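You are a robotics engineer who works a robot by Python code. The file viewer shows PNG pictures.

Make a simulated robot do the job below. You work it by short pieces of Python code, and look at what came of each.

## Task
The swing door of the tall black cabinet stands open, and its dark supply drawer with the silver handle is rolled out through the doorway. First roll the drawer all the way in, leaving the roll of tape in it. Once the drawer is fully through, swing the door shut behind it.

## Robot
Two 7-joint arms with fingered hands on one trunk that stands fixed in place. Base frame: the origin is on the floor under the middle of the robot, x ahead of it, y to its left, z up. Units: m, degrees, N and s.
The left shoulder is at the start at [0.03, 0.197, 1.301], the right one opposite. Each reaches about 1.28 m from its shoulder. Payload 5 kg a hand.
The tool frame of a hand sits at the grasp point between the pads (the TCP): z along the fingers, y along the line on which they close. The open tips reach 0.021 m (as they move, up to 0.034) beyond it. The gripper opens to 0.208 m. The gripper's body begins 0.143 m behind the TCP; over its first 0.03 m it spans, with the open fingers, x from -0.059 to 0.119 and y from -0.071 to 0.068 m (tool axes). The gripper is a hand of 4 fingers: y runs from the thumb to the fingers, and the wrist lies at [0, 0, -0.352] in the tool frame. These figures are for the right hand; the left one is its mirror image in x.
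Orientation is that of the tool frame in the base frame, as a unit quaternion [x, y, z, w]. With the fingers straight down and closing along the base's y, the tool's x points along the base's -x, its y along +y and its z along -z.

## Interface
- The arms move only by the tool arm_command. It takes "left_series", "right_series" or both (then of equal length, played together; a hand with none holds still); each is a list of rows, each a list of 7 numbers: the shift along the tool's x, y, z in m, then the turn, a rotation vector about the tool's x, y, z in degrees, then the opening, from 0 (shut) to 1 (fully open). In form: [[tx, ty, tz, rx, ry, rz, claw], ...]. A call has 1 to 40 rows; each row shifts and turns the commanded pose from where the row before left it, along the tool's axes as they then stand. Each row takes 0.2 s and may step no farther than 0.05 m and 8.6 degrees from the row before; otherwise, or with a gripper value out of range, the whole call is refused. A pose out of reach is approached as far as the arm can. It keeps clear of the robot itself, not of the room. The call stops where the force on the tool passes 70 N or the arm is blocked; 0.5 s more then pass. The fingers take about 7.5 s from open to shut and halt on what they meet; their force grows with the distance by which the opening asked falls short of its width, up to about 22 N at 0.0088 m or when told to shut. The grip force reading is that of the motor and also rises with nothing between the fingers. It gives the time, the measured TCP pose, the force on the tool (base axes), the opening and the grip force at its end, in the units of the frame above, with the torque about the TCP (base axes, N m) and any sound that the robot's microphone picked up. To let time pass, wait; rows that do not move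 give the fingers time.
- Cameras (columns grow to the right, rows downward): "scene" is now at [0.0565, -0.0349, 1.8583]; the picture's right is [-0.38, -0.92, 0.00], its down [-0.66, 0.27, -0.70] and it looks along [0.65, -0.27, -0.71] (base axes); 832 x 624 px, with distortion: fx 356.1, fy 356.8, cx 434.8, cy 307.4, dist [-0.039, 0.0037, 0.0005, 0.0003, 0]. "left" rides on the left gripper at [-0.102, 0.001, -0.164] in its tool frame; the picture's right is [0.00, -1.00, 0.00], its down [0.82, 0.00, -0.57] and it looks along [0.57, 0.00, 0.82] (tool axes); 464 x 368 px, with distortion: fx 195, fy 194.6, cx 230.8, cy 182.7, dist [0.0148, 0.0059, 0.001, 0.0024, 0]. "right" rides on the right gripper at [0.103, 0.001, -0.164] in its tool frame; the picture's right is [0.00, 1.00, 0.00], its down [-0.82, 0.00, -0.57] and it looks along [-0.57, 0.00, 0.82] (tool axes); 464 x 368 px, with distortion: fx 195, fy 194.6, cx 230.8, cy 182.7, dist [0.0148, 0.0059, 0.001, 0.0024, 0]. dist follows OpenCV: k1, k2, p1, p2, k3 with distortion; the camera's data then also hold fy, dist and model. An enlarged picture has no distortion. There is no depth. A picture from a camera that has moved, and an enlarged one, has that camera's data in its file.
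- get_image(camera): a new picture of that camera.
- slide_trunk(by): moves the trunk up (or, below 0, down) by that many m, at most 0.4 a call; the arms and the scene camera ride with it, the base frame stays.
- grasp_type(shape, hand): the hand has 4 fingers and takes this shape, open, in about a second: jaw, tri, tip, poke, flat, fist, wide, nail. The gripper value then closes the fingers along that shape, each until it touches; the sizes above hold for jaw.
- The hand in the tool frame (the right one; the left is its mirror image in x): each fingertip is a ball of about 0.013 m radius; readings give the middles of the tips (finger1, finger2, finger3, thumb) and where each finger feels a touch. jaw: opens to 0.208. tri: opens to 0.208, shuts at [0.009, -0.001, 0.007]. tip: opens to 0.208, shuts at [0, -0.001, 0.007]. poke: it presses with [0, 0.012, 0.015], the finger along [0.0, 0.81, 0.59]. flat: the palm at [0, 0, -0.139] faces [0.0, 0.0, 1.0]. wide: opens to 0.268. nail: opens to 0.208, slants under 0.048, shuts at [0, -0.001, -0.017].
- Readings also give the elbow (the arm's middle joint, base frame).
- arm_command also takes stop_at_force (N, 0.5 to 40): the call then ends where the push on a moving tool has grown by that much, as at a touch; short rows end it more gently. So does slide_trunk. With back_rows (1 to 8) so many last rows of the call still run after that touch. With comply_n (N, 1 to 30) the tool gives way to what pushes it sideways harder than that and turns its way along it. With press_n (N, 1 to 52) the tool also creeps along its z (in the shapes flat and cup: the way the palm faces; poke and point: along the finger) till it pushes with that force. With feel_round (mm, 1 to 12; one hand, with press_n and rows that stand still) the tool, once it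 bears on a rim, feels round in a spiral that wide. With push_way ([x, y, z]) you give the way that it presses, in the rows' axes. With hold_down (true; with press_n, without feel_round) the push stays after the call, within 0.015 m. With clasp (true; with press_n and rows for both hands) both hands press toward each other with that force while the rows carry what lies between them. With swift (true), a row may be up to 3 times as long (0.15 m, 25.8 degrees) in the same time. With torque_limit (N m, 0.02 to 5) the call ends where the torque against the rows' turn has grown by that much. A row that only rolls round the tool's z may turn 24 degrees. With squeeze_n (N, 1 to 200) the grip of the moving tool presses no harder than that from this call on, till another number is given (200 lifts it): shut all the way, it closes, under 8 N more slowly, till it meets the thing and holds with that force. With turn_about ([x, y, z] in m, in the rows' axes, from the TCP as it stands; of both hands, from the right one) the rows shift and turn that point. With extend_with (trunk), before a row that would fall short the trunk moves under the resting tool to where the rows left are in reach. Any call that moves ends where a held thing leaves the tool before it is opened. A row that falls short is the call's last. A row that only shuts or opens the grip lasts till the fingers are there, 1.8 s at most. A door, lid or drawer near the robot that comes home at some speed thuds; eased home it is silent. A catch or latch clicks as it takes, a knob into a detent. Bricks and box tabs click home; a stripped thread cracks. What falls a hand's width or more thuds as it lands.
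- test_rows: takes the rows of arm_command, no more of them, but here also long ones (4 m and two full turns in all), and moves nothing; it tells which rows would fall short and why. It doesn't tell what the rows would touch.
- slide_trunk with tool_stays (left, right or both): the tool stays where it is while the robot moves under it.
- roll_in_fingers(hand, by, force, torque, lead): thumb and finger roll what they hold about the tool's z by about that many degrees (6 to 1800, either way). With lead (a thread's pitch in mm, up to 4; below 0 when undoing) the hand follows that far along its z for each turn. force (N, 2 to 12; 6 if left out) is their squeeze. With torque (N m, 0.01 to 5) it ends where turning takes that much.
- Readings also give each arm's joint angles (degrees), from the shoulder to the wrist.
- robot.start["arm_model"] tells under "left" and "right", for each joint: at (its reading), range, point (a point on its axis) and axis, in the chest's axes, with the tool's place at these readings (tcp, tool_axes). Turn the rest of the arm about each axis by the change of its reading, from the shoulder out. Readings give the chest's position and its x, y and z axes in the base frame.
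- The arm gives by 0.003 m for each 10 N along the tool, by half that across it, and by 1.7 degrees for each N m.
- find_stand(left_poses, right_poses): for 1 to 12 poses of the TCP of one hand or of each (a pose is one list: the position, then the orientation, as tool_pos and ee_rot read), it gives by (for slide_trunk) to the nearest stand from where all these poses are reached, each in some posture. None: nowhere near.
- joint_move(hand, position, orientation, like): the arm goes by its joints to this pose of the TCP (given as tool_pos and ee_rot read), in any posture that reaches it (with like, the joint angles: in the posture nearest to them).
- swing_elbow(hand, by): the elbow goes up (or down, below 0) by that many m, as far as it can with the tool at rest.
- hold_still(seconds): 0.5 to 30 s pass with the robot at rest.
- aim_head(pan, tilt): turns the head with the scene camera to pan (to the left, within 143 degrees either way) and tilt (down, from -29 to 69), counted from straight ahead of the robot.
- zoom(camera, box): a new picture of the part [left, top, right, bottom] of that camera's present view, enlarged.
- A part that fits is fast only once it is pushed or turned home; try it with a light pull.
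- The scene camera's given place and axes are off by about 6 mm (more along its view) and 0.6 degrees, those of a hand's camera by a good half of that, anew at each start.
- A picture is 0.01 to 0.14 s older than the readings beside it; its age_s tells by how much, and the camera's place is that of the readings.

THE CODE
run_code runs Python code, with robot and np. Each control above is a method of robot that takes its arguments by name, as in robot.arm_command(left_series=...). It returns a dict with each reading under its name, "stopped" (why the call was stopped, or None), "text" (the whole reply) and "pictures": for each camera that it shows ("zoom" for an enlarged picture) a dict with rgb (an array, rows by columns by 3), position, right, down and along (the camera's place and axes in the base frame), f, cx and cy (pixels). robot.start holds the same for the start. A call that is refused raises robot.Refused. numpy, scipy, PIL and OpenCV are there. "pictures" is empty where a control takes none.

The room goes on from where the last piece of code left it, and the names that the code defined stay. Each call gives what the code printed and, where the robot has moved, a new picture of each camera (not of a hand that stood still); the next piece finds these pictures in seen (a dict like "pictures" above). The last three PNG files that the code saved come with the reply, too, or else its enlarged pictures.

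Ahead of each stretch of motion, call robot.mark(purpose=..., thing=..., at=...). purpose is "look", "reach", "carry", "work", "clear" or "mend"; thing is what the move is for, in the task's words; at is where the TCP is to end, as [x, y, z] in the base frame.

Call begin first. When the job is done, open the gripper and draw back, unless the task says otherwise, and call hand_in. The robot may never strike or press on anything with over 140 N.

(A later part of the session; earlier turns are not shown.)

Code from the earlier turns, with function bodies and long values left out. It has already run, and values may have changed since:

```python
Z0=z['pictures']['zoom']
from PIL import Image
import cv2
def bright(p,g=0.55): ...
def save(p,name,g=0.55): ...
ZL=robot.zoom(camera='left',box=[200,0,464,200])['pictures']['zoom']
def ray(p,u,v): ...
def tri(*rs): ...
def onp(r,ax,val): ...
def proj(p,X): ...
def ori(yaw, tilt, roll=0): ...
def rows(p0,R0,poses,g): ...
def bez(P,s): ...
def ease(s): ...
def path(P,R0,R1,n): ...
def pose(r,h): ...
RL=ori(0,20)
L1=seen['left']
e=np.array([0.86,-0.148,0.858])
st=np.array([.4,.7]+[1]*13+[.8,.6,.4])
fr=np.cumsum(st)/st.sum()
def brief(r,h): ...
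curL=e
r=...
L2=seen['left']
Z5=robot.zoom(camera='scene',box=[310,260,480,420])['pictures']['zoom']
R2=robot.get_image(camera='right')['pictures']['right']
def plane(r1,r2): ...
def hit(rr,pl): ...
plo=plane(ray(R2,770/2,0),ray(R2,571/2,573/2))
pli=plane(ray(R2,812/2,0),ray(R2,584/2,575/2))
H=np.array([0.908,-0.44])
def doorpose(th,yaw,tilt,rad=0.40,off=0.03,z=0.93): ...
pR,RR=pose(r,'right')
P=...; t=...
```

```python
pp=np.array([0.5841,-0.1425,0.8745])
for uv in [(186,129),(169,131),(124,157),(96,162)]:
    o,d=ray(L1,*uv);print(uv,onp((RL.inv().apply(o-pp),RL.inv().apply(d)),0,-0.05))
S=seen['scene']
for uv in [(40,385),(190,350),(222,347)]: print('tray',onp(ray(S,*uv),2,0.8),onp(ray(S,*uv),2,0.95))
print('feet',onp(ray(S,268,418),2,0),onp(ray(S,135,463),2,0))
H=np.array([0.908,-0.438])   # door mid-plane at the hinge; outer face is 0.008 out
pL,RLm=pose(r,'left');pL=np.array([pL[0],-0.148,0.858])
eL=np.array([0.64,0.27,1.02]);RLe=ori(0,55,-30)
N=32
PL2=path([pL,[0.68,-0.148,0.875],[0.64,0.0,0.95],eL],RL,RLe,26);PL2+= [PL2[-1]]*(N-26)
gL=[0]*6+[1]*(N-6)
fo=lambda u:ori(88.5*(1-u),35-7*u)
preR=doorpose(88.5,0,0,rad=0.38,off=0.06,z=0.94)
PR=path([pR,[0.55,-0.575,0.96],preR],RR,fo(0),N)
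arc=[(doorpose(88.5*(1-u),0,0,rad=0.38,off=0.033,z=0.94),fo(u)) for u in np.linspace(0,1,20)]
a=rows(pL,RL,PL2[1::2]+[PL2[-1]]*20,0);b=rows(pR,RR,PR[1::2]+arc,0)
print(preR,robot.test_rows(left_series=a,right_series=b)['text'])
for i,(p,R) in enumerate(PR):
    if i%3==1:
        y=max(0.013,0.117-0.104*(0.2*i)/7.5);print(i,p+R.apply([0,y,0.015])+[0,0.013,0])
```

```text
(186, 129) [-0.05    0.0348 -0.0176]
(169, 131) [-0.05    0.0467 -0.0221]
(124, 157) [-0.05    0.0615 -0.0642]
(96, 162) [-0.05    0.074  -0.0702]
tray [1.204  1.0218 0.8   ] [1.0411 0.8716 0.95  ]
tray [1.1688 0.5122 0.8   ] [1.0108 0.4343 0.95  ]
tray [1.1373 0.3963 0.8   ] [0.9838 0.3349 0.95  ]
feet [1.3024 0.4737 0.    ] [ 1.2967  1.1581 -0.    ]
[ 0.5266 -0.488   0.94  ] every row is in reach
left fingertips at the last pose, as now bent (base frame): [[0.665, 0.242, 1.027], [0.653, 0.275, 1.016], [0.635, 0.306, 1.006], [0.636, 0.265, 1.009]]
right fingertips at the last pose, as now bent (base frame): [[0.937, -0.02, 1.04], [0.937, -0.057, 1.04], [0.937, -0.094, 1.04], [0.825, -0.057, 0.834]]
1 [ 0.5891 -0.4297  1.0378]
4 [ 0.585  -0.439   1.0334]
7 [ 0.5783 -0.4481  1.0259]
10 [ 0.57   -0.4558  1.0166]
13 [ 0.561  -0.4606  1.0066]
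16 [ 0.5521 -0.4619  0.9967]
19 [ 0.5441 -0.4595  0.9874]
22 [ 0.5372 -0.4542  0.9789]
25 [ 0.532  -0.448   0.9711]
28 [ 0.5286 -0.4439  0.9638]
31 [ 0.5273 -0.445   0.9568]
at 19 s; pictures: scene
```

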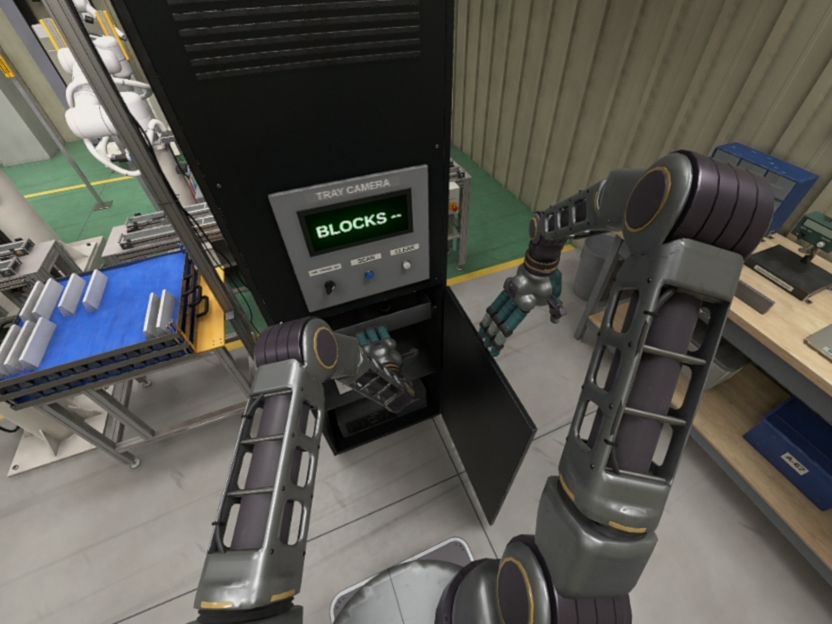

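```python
PL2=path([pL,[0.68,-0.148,0.875],[0.64,0.0,0.95],eL],RL,RLe,22)
robot.mark(purpose='clear',thing='supply drawer',at=eL.tolist())
r=robot.arm_command(left_series=rows(pL,RL,PL2,[0]*3+[1]*19))
brief(r,'left')
if r['stopped'] is None:
    pR,RR=pose(r,'right')
    preR=doorpose(88.5,0,0,rad=0.38,off=0.07,z=0.94)
    PR=path([pR,[0.55,-0.575,0.96],preR],RR,fo(0),31)
    robot.mark(purpose='reach',thing='swing door of the cabinet',at=preR.tolist())
    r=robot.arm_command(right_series=rows(pR,RR,PR,0))
    brief(r,'right')
```

```text
stopped None t 23.5
left_tool_pos: [0.6435, 0.2718, 1.02]
left_ee_rot: [0.478, 0.824, 0.15, 0.264]
left_wrist_force: [0.1, -1.8, -0.4]
left_wrist_torque: [0.01, -0.05, -0.03]
left_grip_width: 0.2071
left_finger_force: 0.0
left_shape: jaw
left_fingertips: [[-0.0366, 0.1159, 0.0091], [0.0001, 0.1172, 0.008], [0.0369, 0.1174, 0.0087], [0.0003, -0.1198, 0.0047]]
left_joint angles: [26.6, 21.8, 18.7, 137.8, -138.5, 23.8, 147.1]
left_elbow: [0.2284, 0.4238, 1.6763]
left joints allow a turn about the tool's z of: [350.0, -100.0]
stopped None t 30.9
right_tool_pos: [0.5271, -0.4972, 0.942]
right_ee_rot: [0.012, 0.888, 0.46, 0.006]
right_wrist_force: [-0.7, -0.4, -0.4]
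right_wrist_torque: [0.0, -0.03, 0.0]
right_grip_width: 0.0023
right_finger_force: 0.0
right_shape: jaw
right_fingertips: [[0.0372, 0.0115, 0.0075], [-0.0006, 0.0111, 0.0088], [-0.0369, 0.01, 0.0079], [0.0002, -0.0194, 0.0056]]
right_joint angles: [54.9, 49.1, 6.2, 76.7, 18.2, 81.4, -145.5]
right_elbow: [0.2617, -0.5903, 1.4578]
right joints allow a turn about the tool's z of: [340.0, -80.0]
at 31 s; pictures: scene, right, left
```

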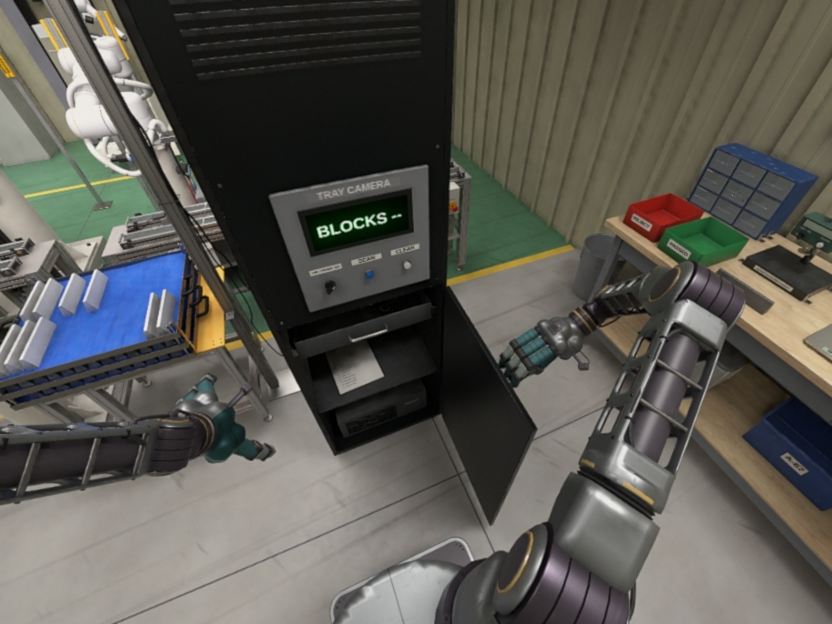

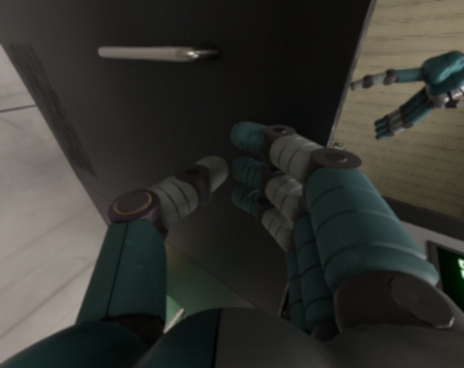

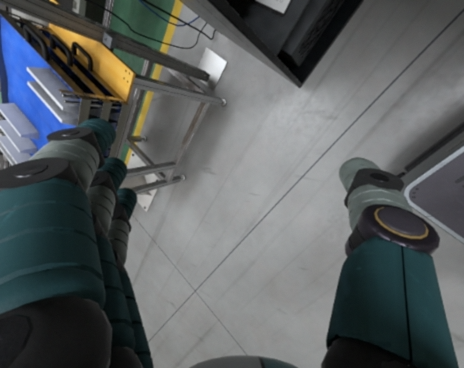

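```python
Z6=robot.zoom(camera='scene',box=[310,260,480,420])['pictures']['zoom']
save(Z6,'a.png',.45)
print('cabBL',tri(ray(Z0,227,432),ray(seen['left'],300,87),ray(ZL,47,56)))
print('door handle',onp(ray(seen['right'],218,53),1,-0.435))
def dp(th): 
    u=1-th/88.5
    return doorpose(th,0,0,rad=0.38,off=0.033,z=0.94),fo(min(u,1))
st=np.array([.5,.6,.75,.9]+[1]*24+[.85,.7,.55,.4,.3]);ths=88.5-(88.5-7)*np.cumsum(st)/st.sum()
c=dp(88.5)
arc=[(preR+(c[0]-preR)*k/5,fo(0)) for k in range(1,6)]+[dp(t) for t in ths]
ra=rows(preR,fo(0),arc,0)
print(len(ra),robot.test_rows(right_series=ra+rows(*arc[-1],[dp(-3)],0))['text'])
```

```text
cabBL (array([0.9011, 0.1513, 0.1   ]), [0.0026, 0.0034, 0.0028])
door handle [ 0.4308 -0.435   0.8849]
38 every row is in reach
right fingertips at the last pose, as now bent (base frame): [[0.908, -0.02, 0.949], [0.908, -0.057, 0.949], [0.908, -0.094, 0.949], [0.893, -0.057, 0.924]]
at 31 s; pictures: scene, a.png
```

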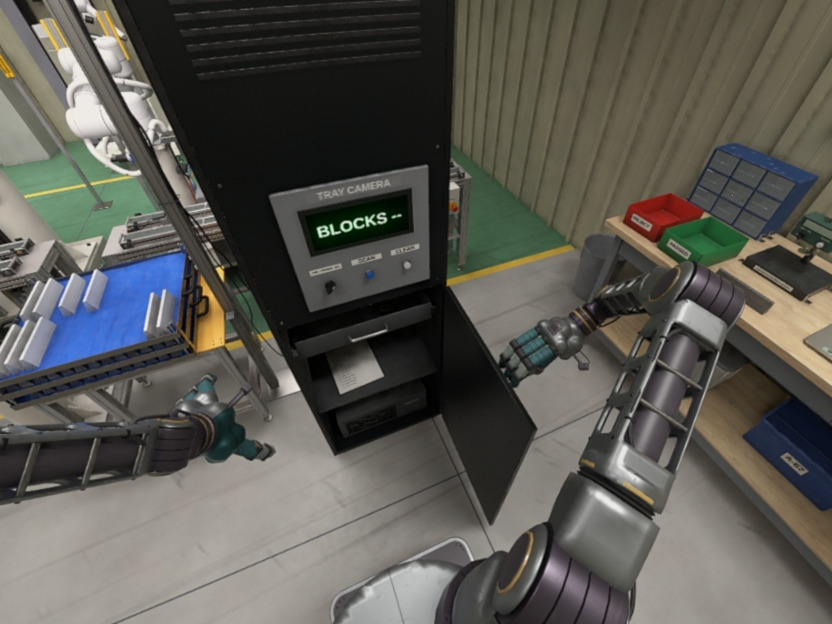

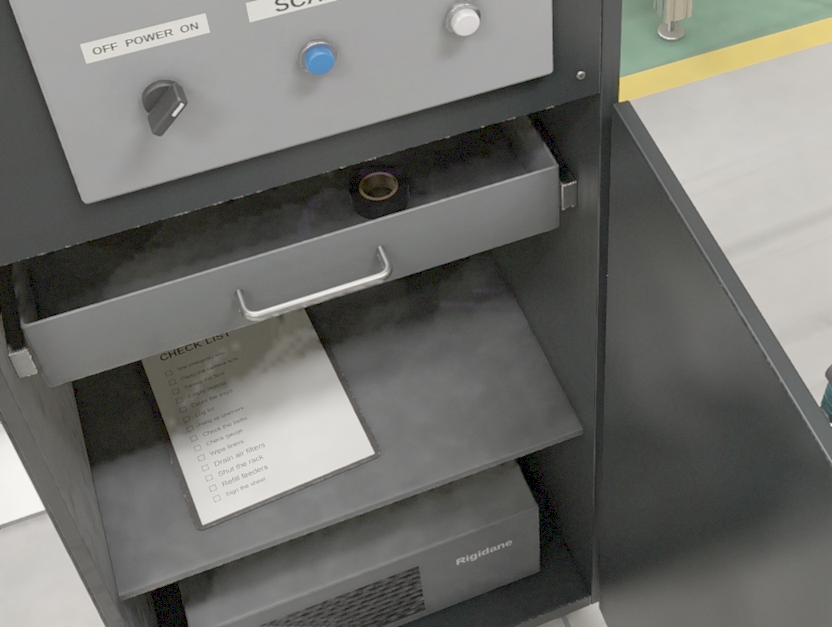

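```python
robot.mark(purpose='work',thing='swing door of the cabinet',at=arc[-1][0].tolist())
r=robot.arm_command(right_series=ra)
brief(r,'right')
```

```text
stopped None t 39.9
right_tool_pos: [0.8308, -0.0646, 0.9443]
right_ee_rot: [0.569, 0.645, 0.382, 0.338]
right_wrist_force: [-0.1, -0.3, 0.0]
right_wrist_torque: [0.0, -0.02, 0.03]
right_grip_width: 0.0001
right_finger_force: 3.2
right_shape: jaw
right_fingertips: [[0.0357, 0.007, 0.0075], [-0.0003, 0.0107, 0.0091], [-0.0367, 0.0074, 0.0079], [-0.0001, -0.015, 0.0056]]
right_joint angles: [55.5, 100.8, 69.9, 120.7, 7.1, -70.0, -111.1]
right_elbow: [0.3308, -0.5012, 1.0757]
right joints allow a turn about the tool's z of: [300.0, -260.0]
at 40 s; pictures: scene, right
```

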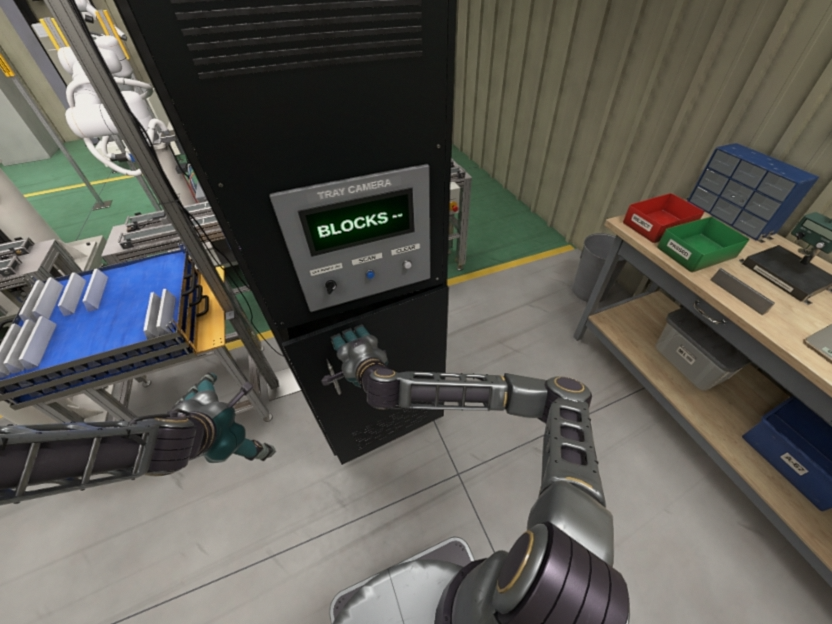

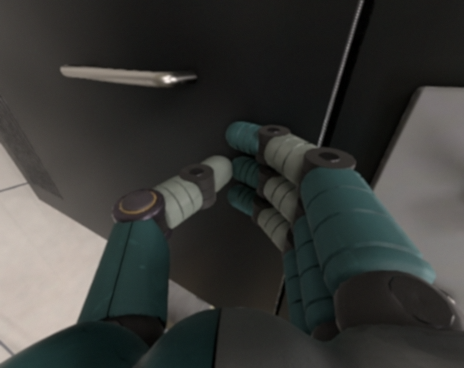

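```python
fin=[dp(t) for t in np.linspace(7,-1.5,21)[1:]]
robot.mark(purpose='work',thing='swing door of the cabinet',at=dp(1.5)[0].tolist())
r=robot.arm_command(right_series=rows(*arc[-1],fin,0),stop_at_force=15)
brief(r,'right')
Z7=robot.zoom(camera='scene',box=[260,260,480,470])['pictures']['zoom']
save(Z7,'a.png',.45)
```

```text
stopped stopped in row 16 (right hand): the force on the tool changed by as much as was asked; the commanded pose now lies on the row's line, as far along as the tool got t 43.6
right_tool_pos: [0.8629, -0.0579, 0.9435]
right_ee_rot: [0.603, 0.61, 0.366, 0.36]
right_wrist_force: [-6.0, -0.5, 0.3]
right_wrist_torque: [-0.01, -0.04, -0.08]
right_grip_width: 0.0001
right_finger_force: 3.0
right_shape: jaw
right_fingertips: [[0.0357, 0.007, 0.0075], [0.0, 0.0097, 0.0073], [-0.0367, 0.0074, 0.0079], [-0.0002, -0.0161, 0.0048]]
right_touch: [-, [-0.0005, 0.0085, 0.0136], [-0.0376, 0.0129, 0.0192], -]
right_joint angles: [48.7, 100.1, 69.0, 115.0, 5.6, -75.0, -103.8]
right_elbow: [0.3676, -0.468, 1.0959]
right joints allow a turn about the tool's z of: [290.0, -270.0]
heard: click
stopped in row 16 (right hand): the force on the tool changed by as much as was asked; the commanded pose now lies on the row's line, as far along as the tool got
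at 44 s; pictures: scene, right, a.png
```

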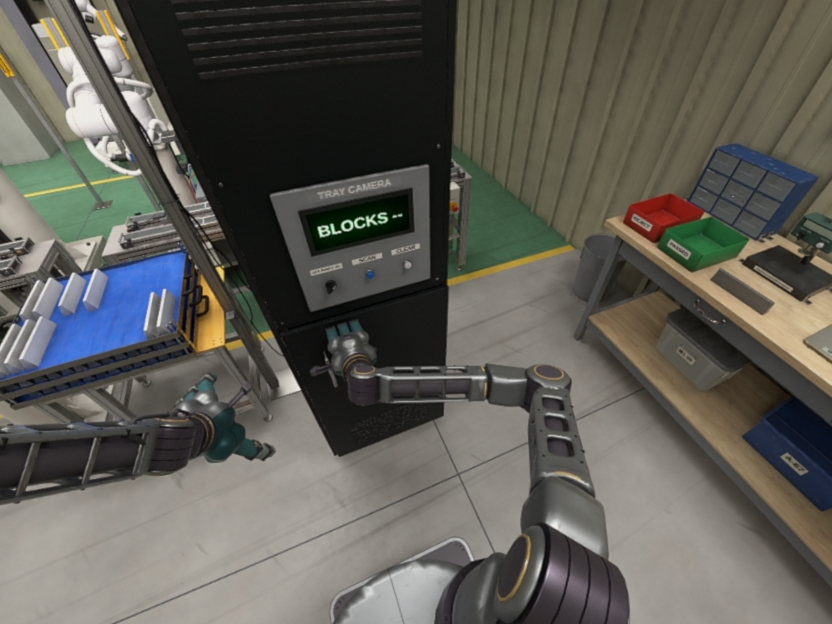

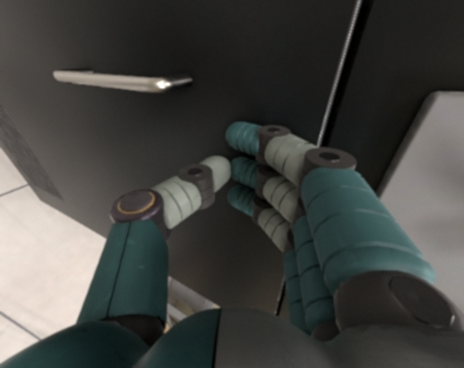

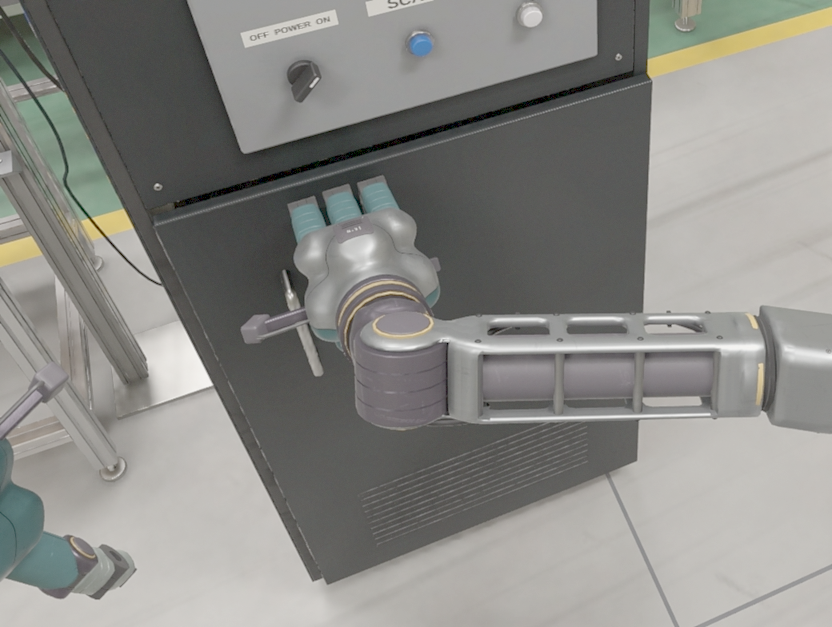

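```python
pR,RR=pose(r,'right')
eR=np.array([0.68,-0.17,0.98])
PE=path([pR,[0.74,-0.06,0.955],eR],RR,ori(18,40),16)
re=rows(pR,RR,PE,[0]*4+[1]*12)
t=robot.test_rows(right_series=re);print(t['text'])
if 'every row is in reach' in t['text']:
    robot.mark(purpose='clear',thing='swing door of the cabinet',at=eR.tolist())
    r=robot.arm_command(right_series=re);brief(r,'right')
    Z8=robot.zoom(camera='scene',box=[260,260,480,470])['pictures']['zoom']
    save(Z8,'a.png',.45)
```

```text
every row is in reach
right fingertips at the last pose, as now bent (base frame): [[0.681, -0.133, 0.979], [0.692, -0.168, 0.981], [0.703, -0.203, 0.979], [0.676, -0.173, 0.963]]
stopped None t 47.6
right_tool_pos: [0.6817, -0.17, 0.9778]
right_ee_rot: [0.533, 0.731, 0.344, 0.251]
right_wrist_force: [-0.3, -0.2, -0.1]
right_wrist_torque: [-0.02, -0.03, -0.02]
right_grip_width: 0.2077
right_finger_force: 0.1
right_shape: jaw
right_fingertips: [[0.0369, 0.1168, 0.0079], [-0.0001, 0.1165, 0.0085], [-0.0372, 0.1167, 0.0076], [0.0001, -0.1187, 0.0061]]
right_joint angles: [73.8, 78.9, 73.7, 138.9, 34.1, -58.3, -119.2]
right_elbow: [0.2021, -0.6407, 1.2209]
right joints allow a turn about the tool's z of: [320.0, -250.0]
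at 48 s; pictures: scene, right, a.png
```

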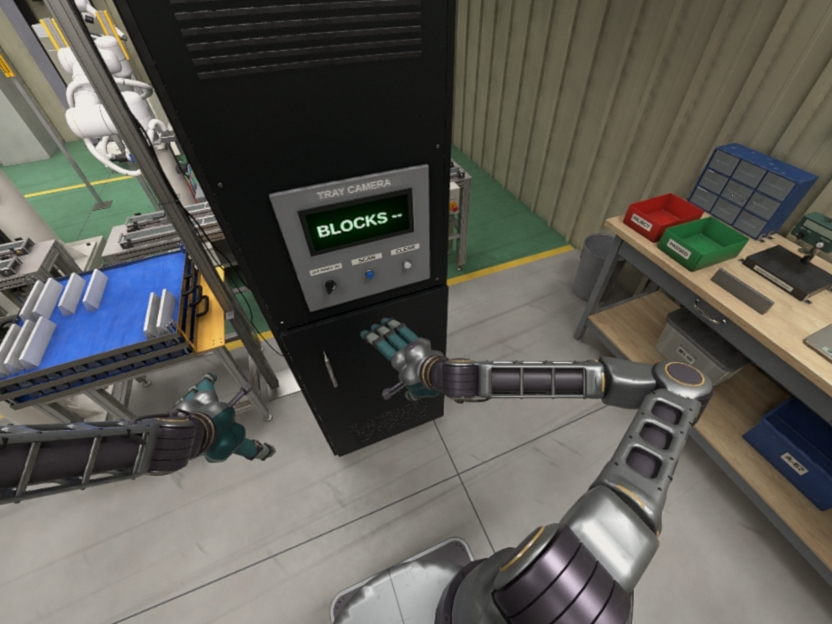

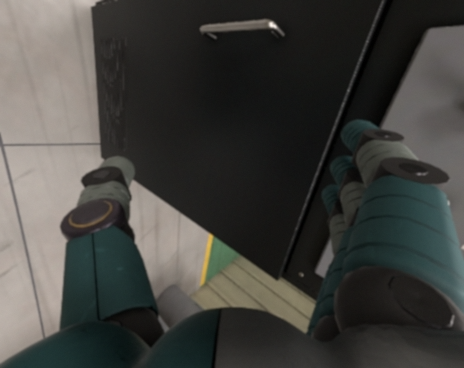

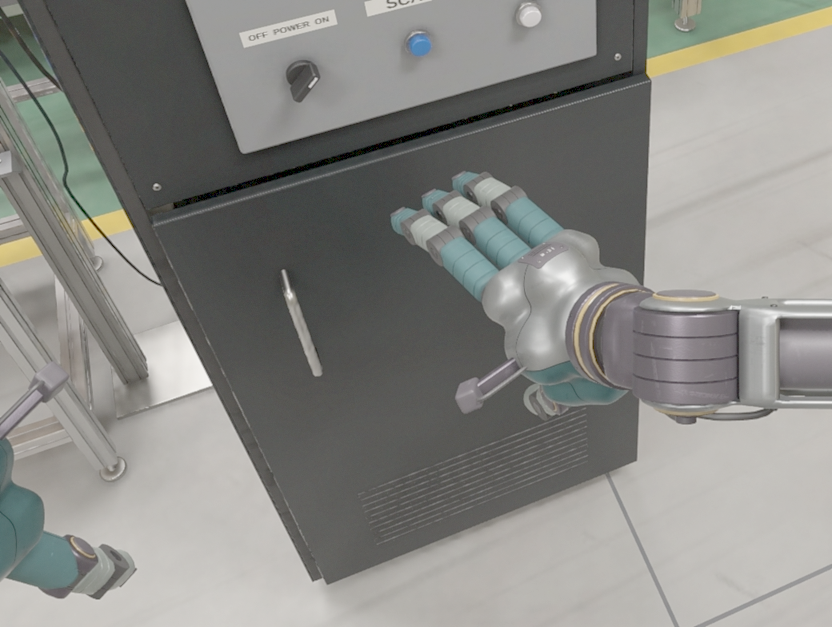

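Request:
hand_in()

```text
Handed in.
```

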